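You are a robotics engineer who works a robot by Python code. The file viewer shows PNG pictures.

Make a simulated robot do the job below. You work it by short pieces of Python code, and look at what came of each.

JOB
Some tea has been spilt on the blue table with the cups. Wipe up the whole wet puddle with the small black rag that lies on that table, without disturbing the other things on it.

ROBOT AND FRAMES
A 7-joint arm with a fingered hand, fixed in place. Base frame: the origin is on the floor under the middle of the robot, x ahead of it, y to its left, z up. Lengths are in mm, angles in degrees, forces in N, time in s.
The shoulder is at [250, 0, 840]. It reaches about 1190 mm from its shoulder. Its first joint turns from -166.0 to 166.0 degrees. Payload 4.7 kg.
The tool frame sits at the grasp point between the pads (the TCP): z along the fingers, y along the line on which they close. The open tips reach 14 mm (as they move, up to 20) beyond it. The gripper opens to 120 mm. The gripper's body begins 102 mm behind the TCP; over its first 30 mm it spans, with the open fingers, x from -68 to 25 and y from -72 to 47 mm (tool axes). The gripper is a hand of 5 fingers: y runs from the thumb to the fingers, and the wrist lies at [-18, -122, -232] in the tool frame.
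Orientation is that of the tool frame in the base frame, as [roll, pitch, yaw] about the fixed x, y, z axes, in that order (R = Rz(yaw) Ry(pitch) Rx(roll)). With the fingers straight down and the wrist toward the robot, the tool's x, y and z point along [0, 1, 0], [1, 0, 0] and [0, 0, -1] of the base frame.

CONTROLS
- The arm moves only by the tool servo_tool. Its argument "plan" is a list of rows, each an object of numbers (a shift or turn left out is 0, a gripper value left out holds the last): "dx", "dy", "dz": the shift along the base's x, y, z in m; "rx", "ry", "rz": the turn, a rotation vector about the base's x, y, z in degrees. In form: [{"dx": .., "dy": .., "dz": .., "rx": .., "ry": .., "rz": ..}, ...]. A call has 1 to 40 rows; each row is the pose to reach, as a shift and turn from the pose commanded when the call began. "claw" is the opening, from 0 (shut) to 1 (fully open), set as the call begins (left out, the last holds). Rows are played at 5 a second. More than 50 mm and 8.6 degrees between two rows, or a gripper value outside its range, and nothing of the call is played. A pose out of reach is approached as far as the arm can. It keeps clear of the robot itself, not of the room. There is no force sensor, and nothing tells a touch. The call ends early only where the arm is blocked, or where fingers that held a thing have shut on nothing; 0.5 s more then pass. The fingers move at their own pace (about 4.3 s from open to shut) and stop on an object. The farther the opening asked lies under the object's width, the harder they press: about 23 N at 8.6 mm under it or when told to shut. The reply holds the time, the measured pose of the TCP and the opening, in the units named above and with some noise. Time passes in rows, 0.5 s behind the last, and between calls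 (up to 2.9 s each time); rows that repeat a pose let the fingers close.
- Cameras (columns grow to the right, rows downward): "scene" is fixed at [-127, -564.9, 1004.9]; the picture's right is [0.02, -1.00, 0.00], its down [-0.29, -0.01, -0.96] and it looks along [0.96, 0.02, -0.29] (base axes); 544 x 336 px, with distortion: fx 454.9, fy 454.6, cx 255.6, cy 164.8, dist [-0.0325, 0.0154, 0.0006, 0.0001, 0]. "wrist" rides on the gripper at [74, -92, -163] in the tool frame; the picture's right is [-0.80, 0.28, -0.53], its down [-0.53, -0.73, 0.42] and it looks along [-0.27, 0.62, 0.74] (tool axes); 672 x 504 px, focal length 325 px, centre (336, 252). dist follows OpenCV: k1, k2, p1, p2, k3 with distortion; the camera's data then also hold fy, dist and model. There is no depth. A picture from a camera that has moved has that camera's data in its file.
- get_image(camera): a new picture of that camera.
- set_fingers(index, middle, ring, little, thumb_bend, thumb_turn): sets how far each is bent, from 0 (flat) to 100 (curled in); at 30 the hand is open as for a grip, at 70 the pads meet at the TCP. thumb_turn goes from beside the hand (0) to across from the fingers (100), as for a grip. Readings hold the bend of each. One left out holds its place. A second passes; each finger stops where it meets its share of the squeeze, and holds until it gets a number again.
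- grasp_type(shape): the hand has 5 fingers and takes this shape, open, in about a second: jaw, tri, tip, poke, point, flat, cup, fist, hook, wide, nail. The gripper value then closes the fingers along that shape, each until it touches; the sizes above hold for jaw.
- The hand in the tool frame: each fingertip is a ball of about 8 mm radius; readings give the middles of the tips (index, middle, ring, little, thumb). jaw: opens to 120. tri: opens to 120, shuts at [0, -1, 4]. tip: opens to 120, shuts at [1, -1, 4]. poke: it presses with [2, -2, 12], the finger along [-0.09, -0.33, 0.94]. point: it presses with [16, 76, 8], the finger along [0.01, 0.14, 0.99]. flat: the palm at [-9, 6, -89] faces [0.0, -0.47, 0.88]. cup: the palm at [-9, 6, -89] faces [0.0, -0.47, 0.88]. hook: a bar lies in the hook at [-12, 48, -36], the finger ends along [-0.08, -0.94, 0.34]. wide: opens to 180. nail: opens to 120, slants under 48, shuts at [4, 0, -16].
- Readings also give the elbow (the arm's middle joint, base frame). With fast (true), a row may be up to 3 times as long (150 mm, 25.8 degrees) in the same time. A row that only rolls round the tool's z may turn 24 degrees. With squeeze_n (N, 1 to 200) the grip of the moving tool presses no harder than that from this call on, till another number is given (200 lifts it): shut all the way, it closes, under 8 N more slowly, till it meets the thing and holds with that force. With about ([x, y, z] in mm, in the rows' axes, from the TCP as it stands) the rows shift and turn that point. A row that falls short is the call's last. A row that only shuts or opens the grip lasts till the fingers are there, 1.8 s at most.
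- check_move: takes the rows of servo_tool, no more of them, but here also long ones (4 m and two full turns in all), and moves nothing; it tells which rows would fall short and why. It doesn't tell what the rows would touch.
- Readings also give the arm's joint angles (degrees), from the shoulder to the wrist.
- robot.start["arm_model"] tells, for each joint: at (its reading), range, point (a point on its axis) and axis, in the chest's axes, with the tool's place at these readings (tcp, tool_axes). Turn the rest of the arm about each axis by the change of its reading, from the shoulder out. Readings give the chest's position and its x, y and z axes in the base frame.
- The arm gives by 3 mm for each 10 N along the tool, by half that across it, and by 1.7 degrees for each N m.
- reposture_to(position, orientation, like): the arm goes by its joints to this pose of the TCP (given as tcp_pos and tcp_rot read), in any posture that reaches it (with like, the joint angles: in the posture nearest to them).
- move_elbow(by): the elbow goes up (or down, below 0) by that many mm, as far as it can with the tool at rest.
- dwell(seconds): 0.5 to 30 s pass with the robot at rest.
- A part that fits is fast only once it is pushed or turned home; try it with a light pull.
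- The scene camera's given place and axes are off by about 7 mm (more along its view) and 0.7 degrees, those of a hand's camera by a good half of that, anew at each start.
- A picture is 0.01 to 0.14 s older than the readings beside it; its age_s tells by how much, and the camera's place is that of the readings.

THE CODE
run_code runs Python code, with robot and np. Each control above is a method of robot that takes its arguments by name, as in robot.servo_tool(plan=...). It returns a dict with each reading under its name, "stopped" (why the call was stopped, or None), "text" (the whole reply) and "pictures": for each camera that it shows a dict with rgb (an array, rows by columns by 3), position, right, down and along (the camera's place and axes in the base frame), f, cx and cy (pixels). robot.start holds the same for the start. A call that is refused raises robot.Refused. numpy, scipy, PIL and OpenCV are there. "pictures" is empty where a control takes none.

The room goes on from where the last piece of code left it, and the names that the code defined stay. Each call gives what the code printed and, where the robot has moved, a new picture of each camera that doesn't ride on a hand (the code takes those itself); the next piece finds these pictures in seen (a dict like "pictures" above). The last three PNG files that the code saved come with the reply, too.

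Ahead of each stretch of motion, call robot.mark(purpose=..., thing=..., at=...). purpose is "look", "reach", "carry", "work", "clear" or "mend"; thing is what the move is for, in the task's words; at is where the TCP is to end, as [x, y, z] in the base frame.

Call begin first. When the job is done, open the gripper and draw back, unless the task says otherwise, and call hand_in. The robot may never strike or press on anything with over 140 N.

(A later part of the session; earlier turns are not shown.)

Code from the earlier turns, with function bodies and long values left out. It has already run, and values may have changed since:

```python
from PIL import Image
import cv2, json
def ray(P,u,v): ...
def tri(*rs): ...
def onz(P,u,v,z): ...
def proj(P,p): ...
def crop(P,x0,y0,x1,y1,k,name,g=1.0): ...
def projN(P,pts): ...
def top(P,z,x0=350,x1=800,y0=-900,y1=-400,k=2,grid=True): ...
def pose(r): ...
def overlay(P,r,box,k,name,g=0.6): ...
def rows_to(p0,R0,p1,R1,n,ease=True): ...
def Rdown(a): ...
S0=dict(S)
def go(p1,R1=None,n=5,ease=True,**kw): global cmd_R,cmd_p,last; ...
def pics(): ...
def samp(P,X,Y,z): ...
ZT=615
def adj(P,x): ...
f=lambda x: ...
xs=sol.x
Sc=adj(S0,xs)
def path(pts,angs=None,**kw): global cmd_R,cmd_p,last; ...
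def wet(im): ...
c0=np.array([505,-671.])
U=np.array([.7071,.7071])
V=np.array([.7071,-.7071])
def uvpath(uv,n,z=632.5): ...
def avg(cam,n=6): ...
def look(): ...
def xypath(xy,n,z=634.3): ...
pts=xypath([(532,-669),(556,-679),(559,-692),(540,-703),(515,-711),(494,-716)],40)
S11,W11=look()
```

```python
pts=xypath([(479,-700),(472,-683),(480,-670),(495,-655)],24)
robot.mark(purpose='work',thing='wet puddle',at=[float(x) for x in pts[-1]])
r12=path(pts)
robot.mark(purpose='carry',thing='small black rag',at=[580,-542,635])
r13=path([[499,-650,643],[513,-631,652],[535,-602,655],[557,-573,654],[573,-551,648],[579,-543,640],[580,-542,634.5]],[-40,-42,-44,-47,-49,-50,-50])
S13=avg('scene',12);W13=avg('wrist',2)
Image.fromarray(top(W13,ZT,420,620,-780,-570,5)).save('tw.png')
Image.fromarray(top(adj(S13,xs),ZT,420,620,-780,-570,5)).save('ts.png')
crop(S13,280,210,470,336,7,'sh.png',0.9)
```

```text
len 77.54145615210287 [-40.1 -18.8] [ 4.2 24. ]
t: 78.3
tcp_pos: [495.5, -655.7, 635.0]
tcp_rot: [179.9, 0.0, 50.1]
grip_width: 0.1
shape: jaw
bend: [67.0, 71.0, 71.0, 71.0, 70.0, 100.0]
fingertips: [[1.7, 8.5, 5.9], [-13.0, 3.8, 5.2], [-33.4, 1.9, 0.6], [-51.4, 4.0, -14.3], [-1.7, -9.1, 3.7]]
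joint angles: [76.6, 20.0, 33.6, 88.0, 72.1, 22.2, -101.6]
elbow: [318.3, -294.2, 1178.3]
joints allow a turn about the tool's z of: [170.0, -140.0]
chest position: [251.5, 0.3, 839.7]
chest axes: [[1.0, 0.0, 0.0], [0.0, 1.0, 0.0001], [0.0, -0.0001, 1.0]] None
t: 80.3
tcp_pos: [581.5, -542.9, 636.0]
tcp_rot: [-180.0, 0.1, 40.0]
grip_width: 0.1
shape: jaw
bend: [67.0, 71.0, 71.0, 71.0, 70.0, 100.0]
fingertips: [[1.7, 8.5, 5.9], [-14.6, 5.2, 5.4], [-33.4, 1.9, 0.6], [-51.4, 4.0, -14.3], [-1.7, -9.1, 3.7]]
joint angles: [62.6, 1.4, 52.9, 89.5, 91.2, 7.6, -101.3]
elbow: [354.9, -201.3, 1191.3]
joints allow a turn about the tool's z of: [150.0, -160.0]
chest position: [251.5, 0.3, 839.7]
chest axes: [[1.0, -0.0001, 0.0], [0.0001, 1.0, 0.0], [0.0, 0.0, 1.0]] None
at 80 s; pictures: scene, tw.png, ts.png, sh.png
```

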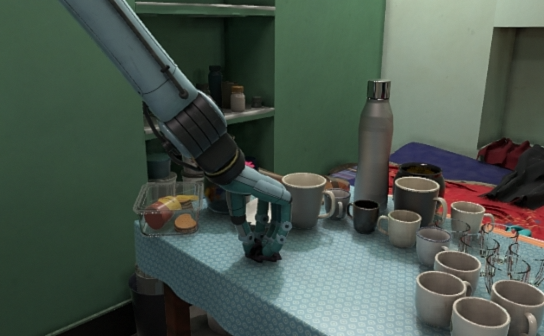

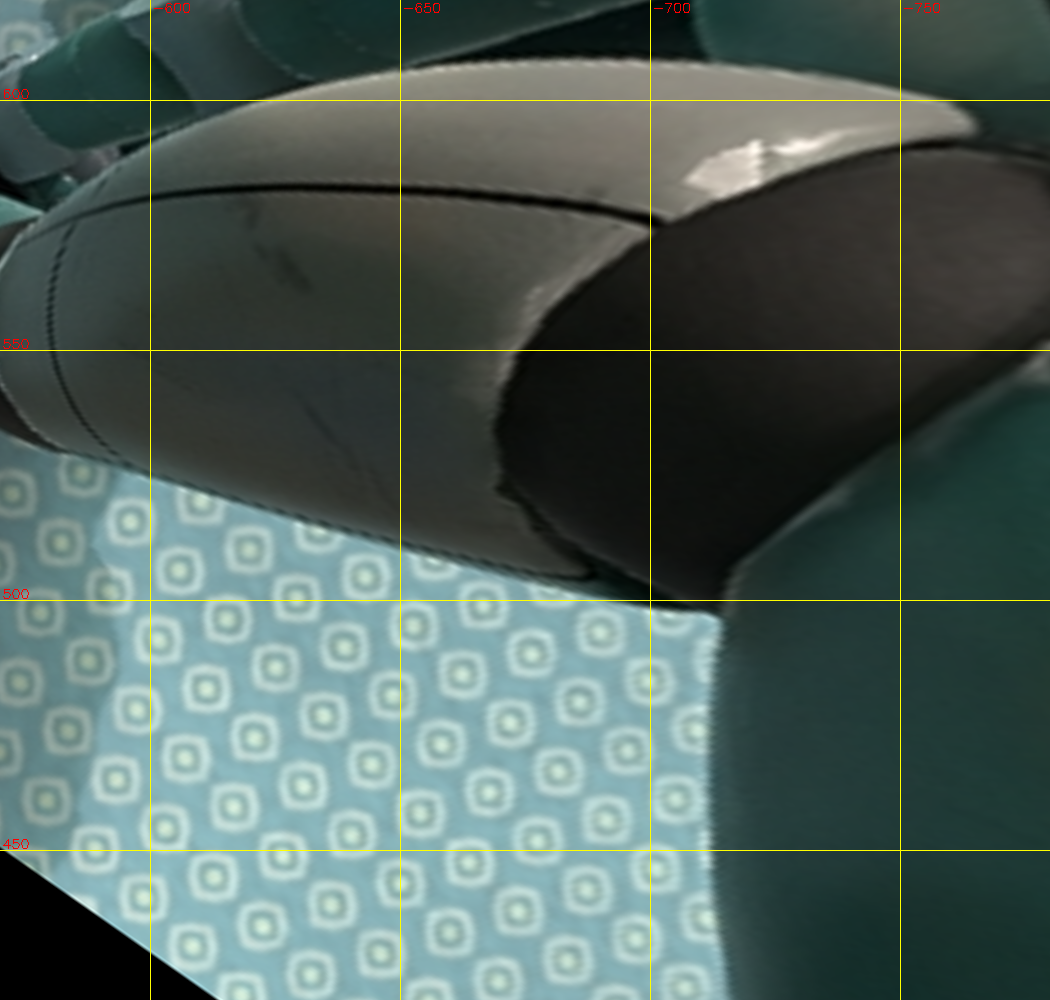

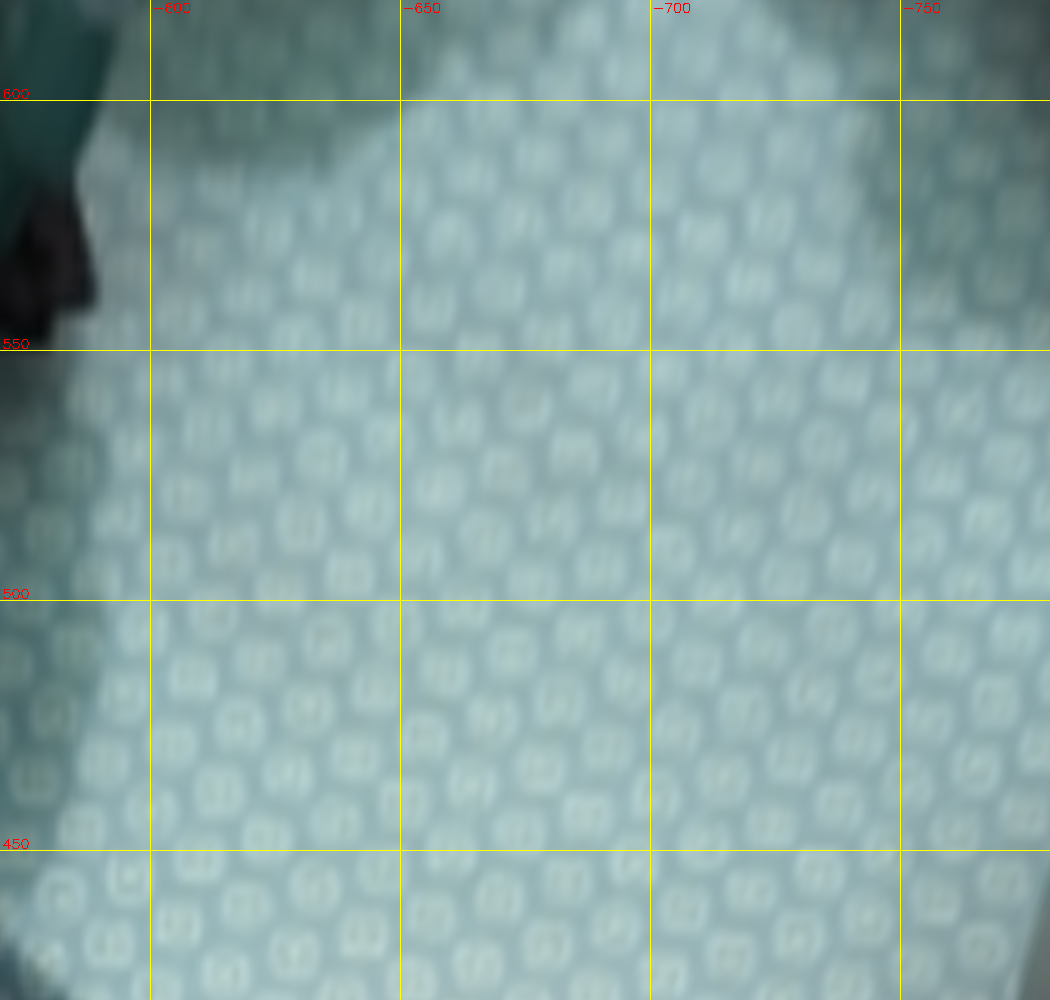

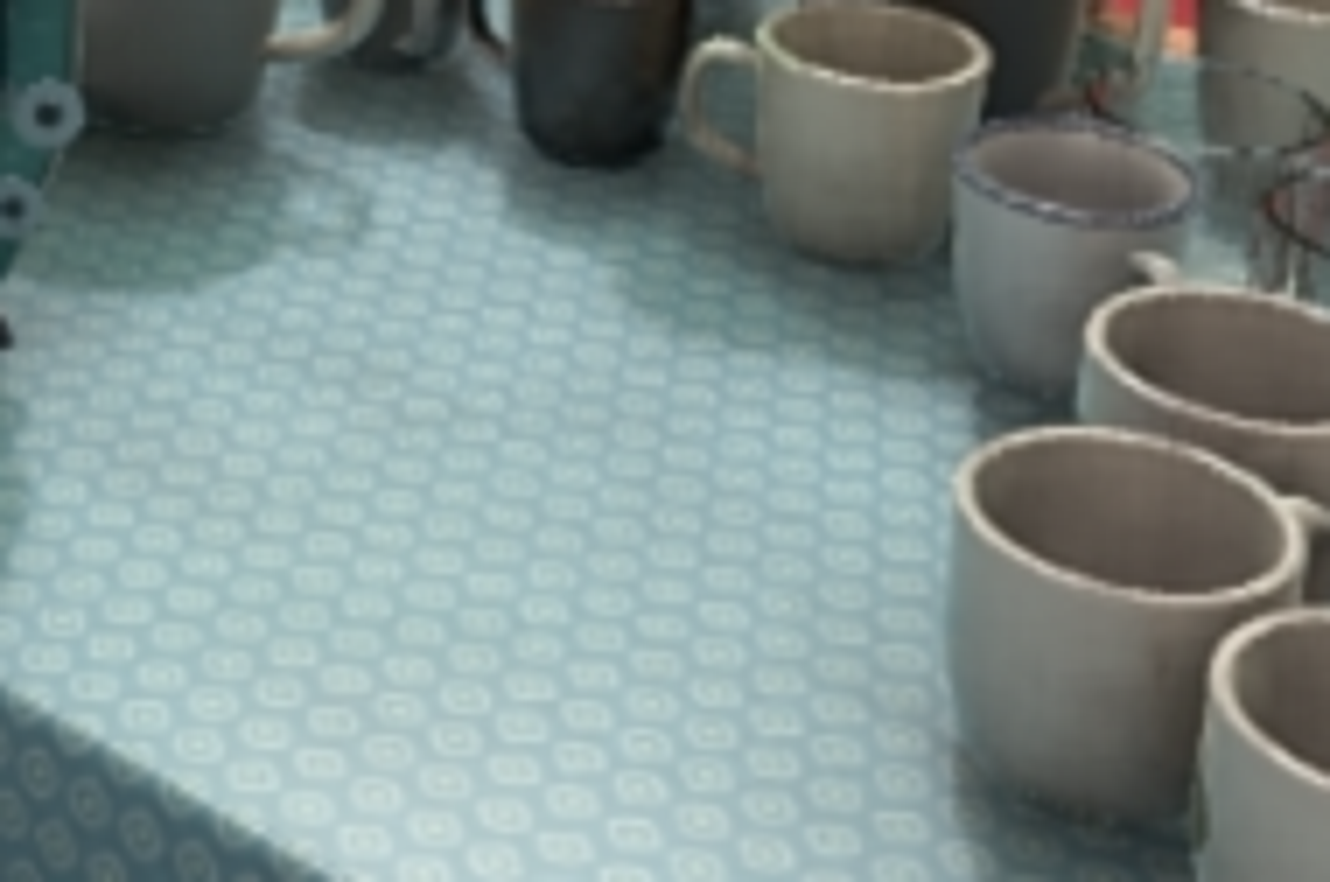

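```python
def diffimg(A,B,name):
    a=np.log(A['rgb'].astype(float)+8);b=np.log(B['rgb'].astype(float)+8)
    d=a-b;d-=np.median(d[290:330,340:400],axis=(0,1))
    Image.fromarray(np.clip(128+d*800,0,255).astype(np.uint8)[140:336,120:544]).resize((424*3,196*3),Image.BICUBIC).save(name)
diffimg(S13,S0,'d.png')
crop(W13,200,200,450,480,4,'w2c.png',0.6)
crop(S13,200,190,320,290,9,'sh.png',0.6)
```

```text
at 80 s; pictures: d.png, w2c.png, sh.png
```

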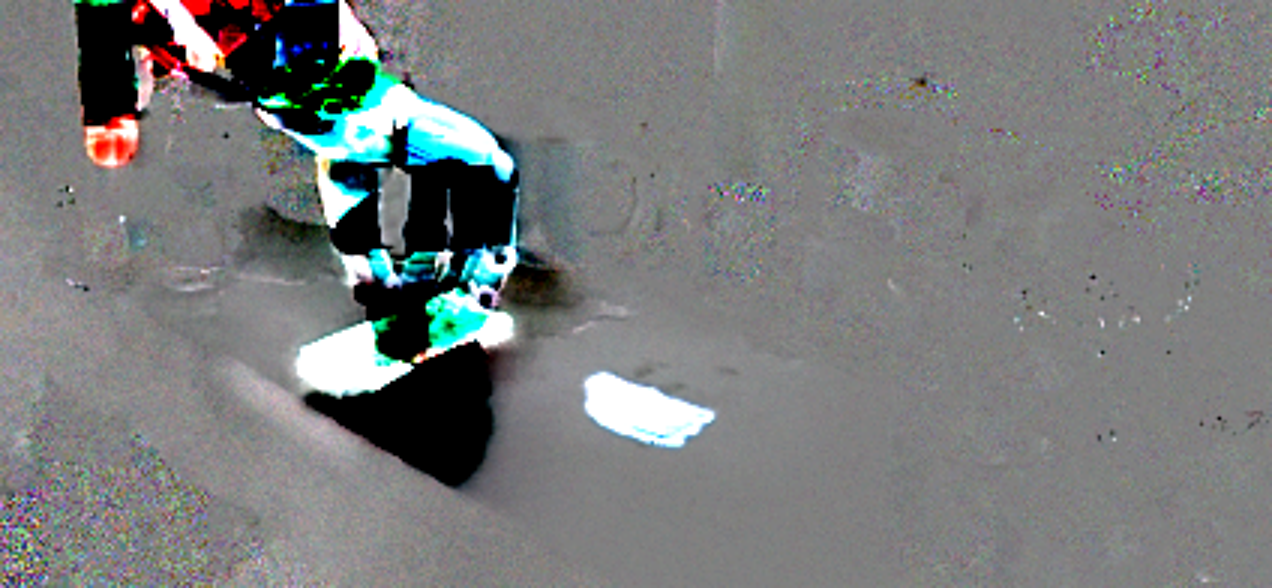

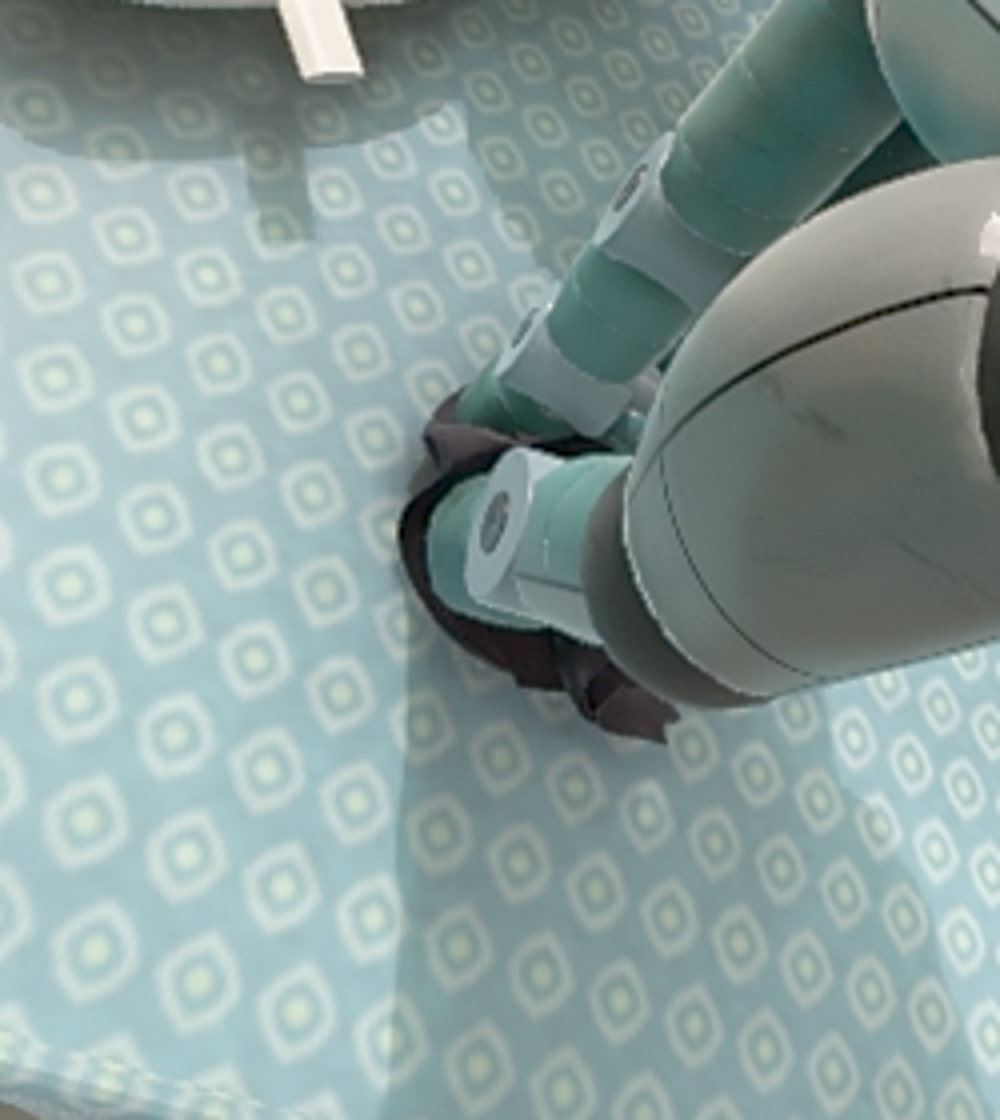

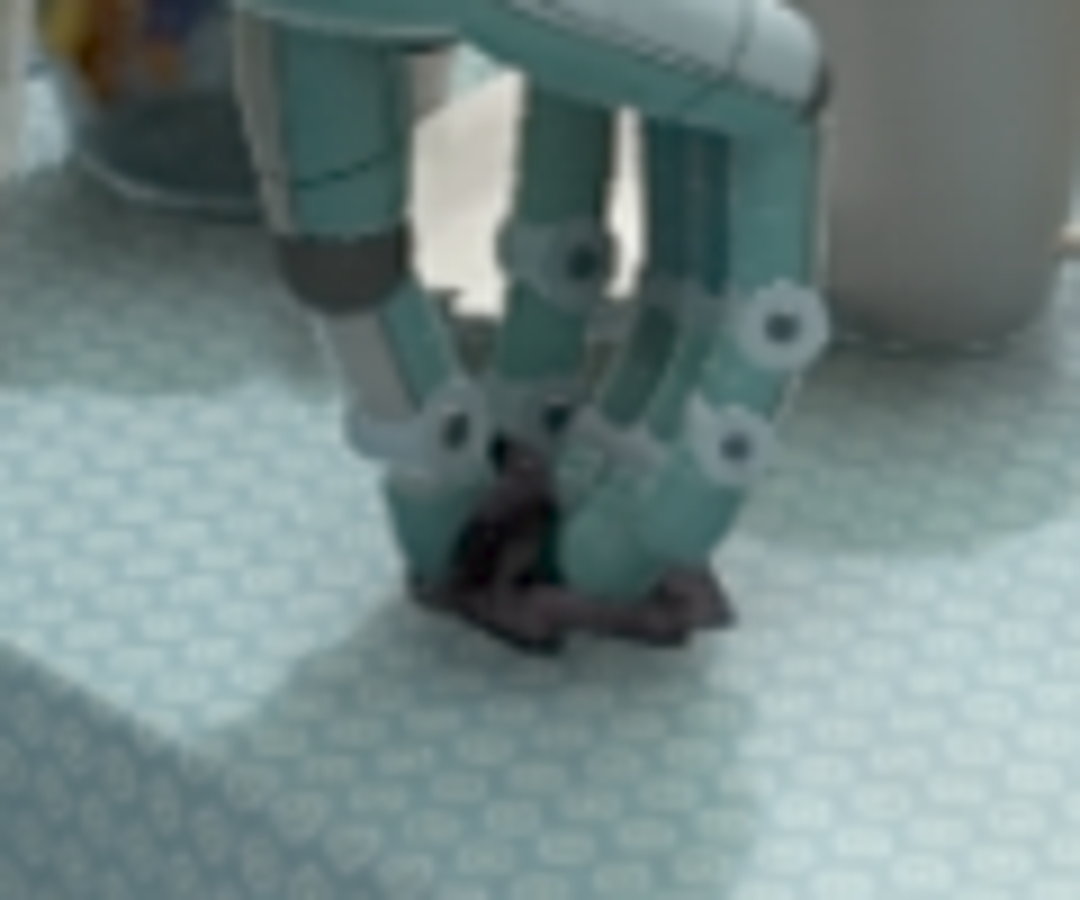

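```python
S14=avg('scene',16)
a=np.log(S14['rgb'].astype(float)+8);b=np.log(S0['rgb'].astype(float)+8);d=a-b;d-=np.median(d[290:330,340:400],axis=(0,1))
Image.fromarray(np.clip(128+d*2500,0,255).astype(np.uint8)[240:310,290:410]).resize((1200,700),Image.BICUBIC).save('d.png')
for u,v in [(336,262),(344,268),(362,263)]:
    print(onz(Sc,u,v,ZT),(100*d[v:v+2,u-1:u+2].mean((0,1))))
print(100*d[275,335])
t=top(W11,ZT,420,620,-780,-570,5,grid=False).astype(np.float32)
g=cv2.erode(cv2.GaussianBlur(t,(0,0),3),cv2.getStructuringElement(cv2.MORPH_ELLIPSE,(3,3)))
Image.fromarray(np.clip((g-np.array([135,172,178]))*4+128,0,255).astype(np.uint8)).save('tw.png')
```

```text
[ 548.6 -680.3  615. ] [-1.3 -0.7 -1.3]
[ 529.1 -690.5  615. ] [-1.1 -0.5 -0.9]
[ 544.9 -723.   615. ] [-0.5 -0.8 -0.6]
[24.2 35.7 70.4]
at 80 s; pictures: d.png, tw.png
```

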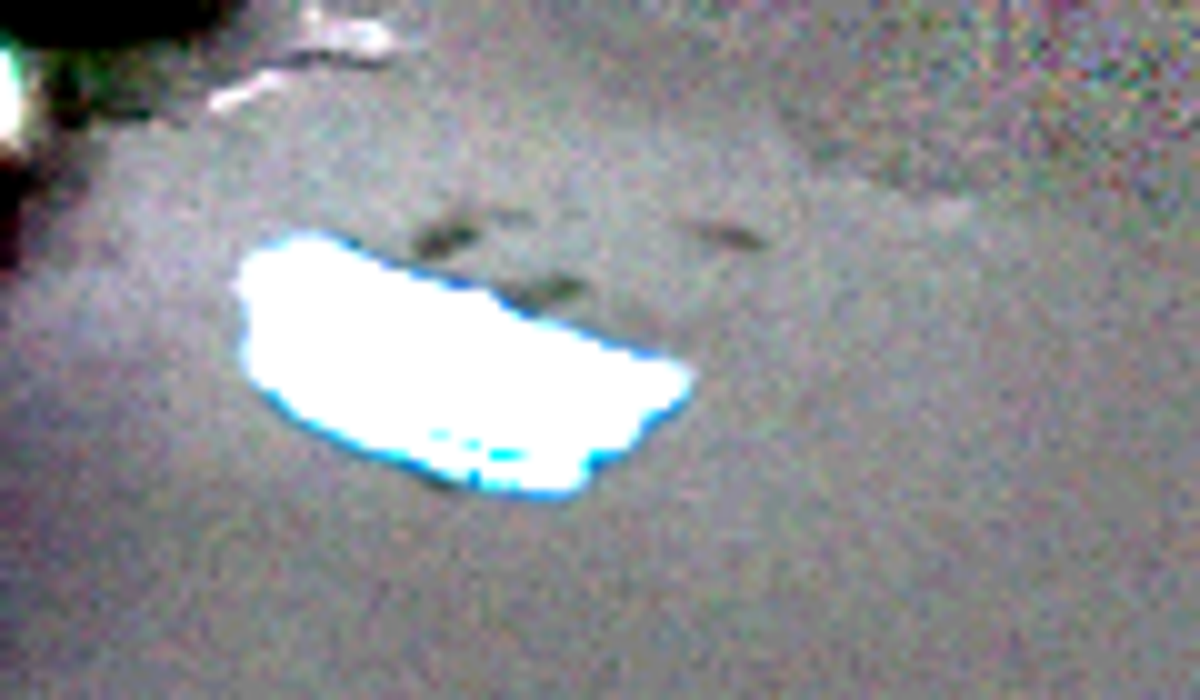

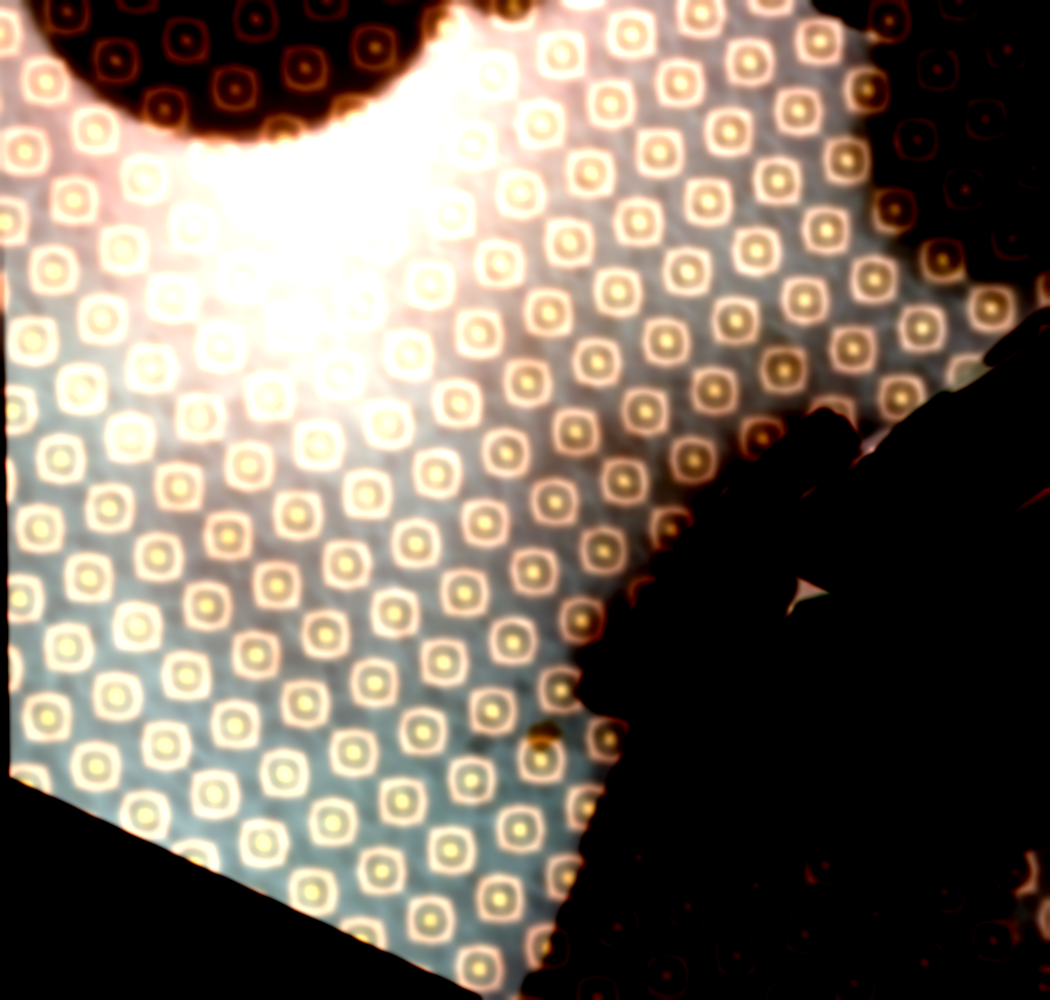

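```python
robot.mark(purpose='clear',thing='small black rag',at=[530,-490,790])
r15=path([[580,-542,635.5],[580,-542,636.5],[580,-542,637.5],[580,-542,639],[580,-542,641],[580,-542,645],[580,-542,654],[579,-541,670],[574,-536,694],[564,-525,722],[550,-511,752],[537,-497,777],[530,-490,790]],claw=1.0)
S15=avg('scene',12);W15=avg('wrist',2)
diffimg(S15,S0,'d.png')
Image.fromarray(W15['rgb']).resize((1344,1008),Image.LANCZOS).save('w1.png')
crop(S15,190,190,470,336,5,'sh.png',0.8)
```

```text
t: 83.5
tcp_pos: [530.7, -490.0, 789.8]
tcp_rot: [-180.0, 0.0, 40.0]
grip_width: 113.4
shape: jaw
bend: [31.0, 30.0, 30.0, 31.0, 31.0, 97.0]
fingertips: [[6.9, 68.0, 4.0], [-13.1, 67.8, 3.8], [-32.8, 68.9, 0.5], [-50.6, 65.9, -20.8], [-0.2, -68.7, 2.2]]
joint angles: [65.2, 9.1, 1.7, 126.8, 55.5, 11.1, -67.2]
elbow: [303.6, -118.0, 1313.5]
joints allow a turn about the tool's z of: [0.0, -160.0]
chest position: [251.6, 0.3, 839.7]
chest axes: [[1.0, 0.0, -0.0001], [0.0, 1.0, 0.0001], [0.0001, -0.0001, 1.0]] None
at 86 s; pictures: scene, d.png, w1.png, sh.png
```

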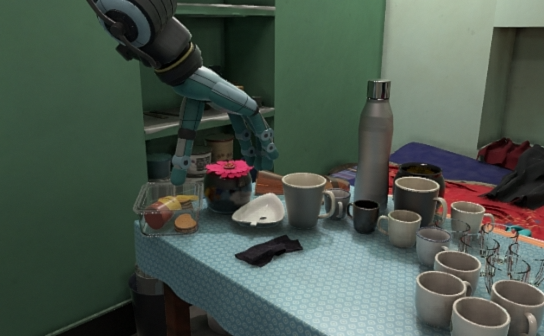

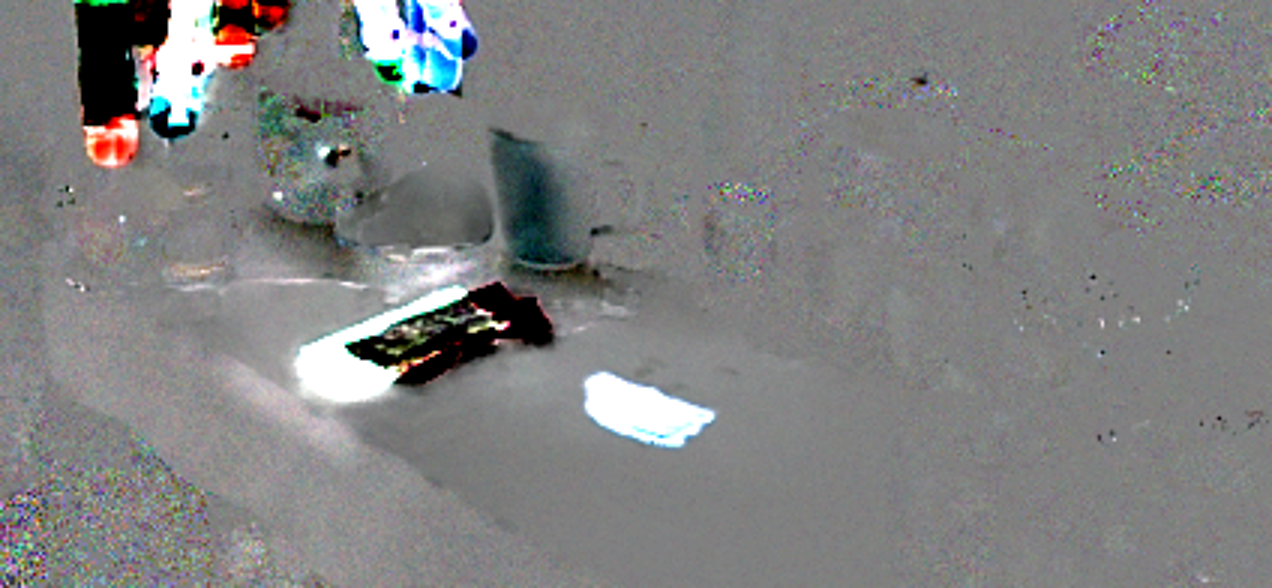

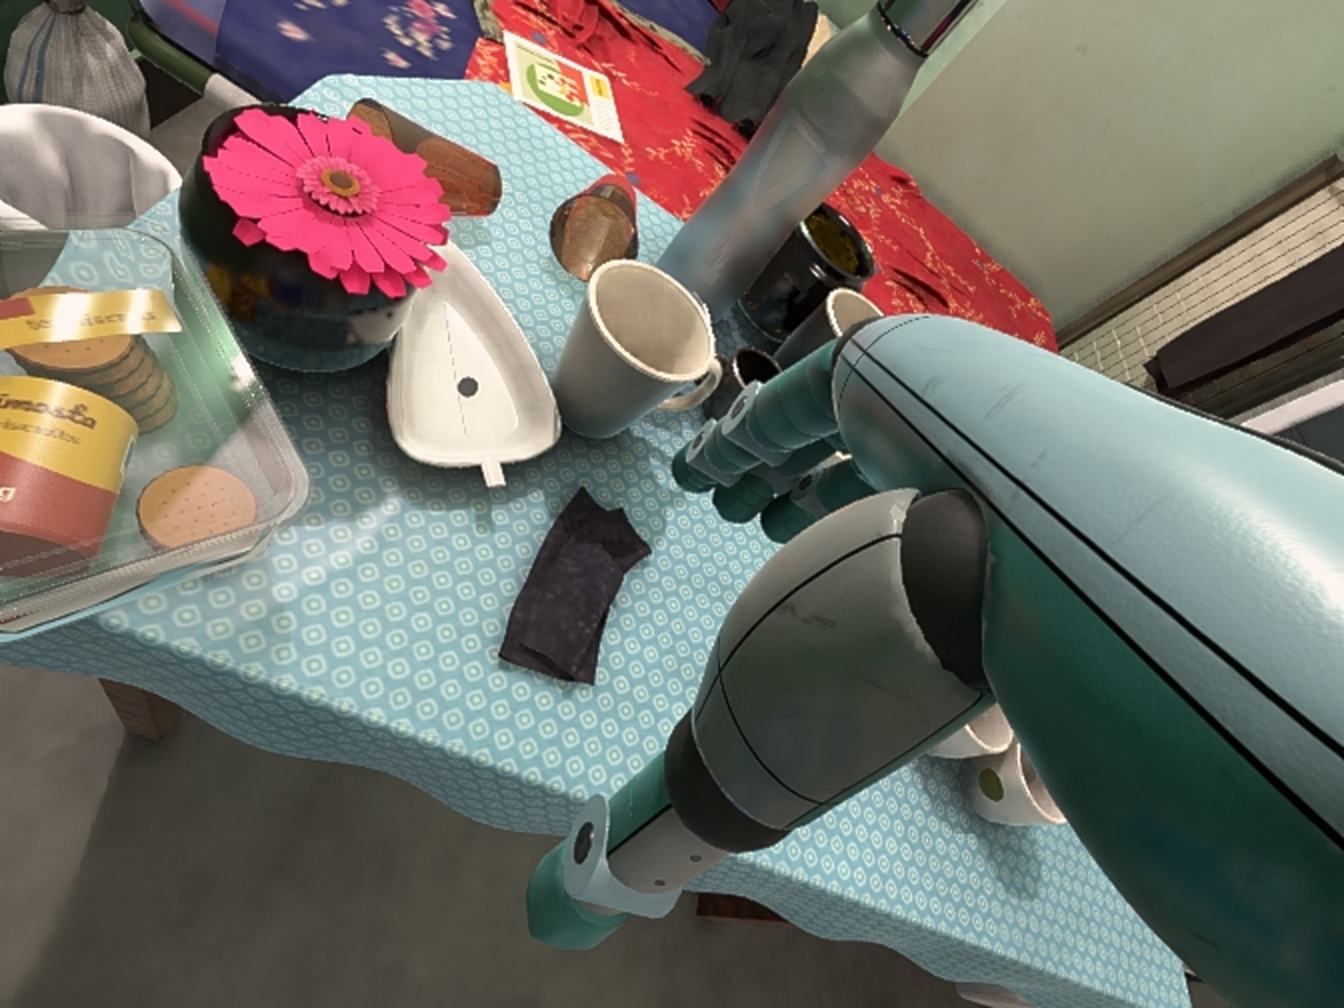

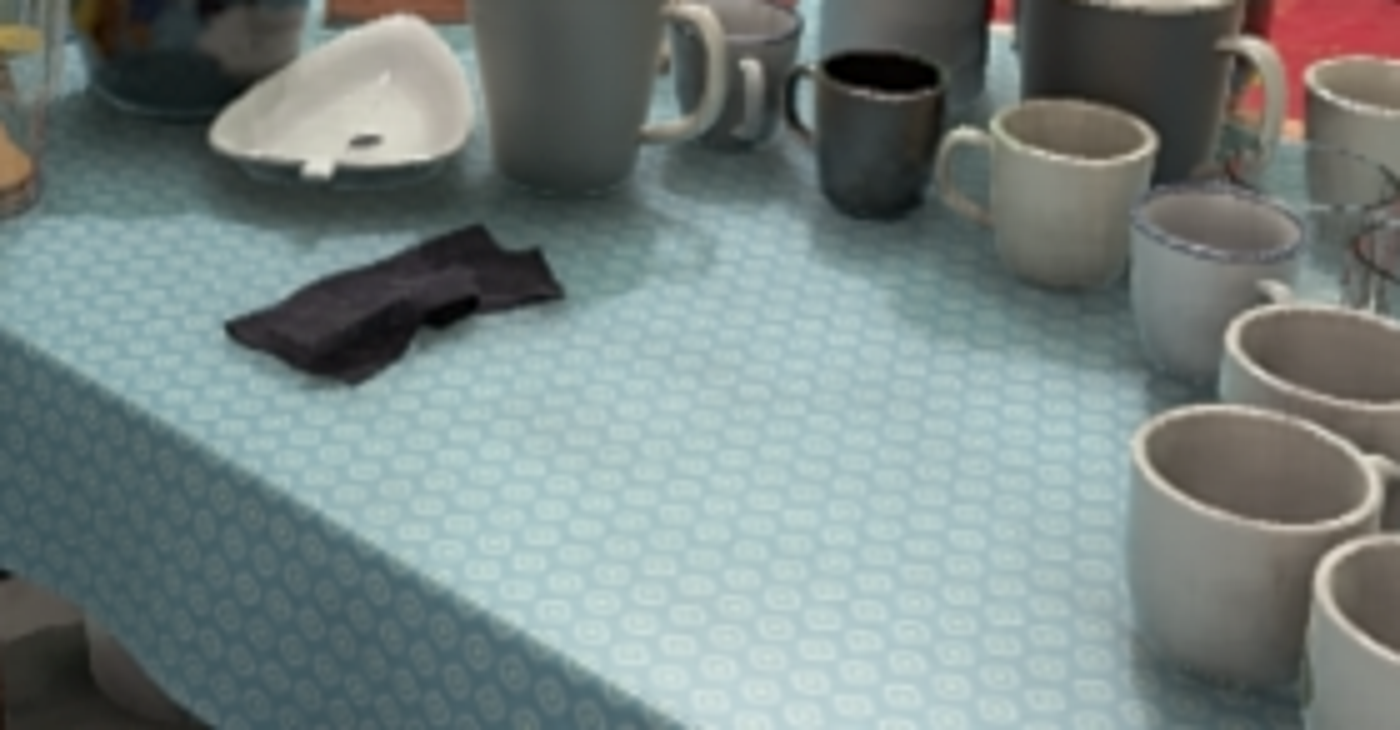

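Request:
hand_in()

```text
Handed in.
```

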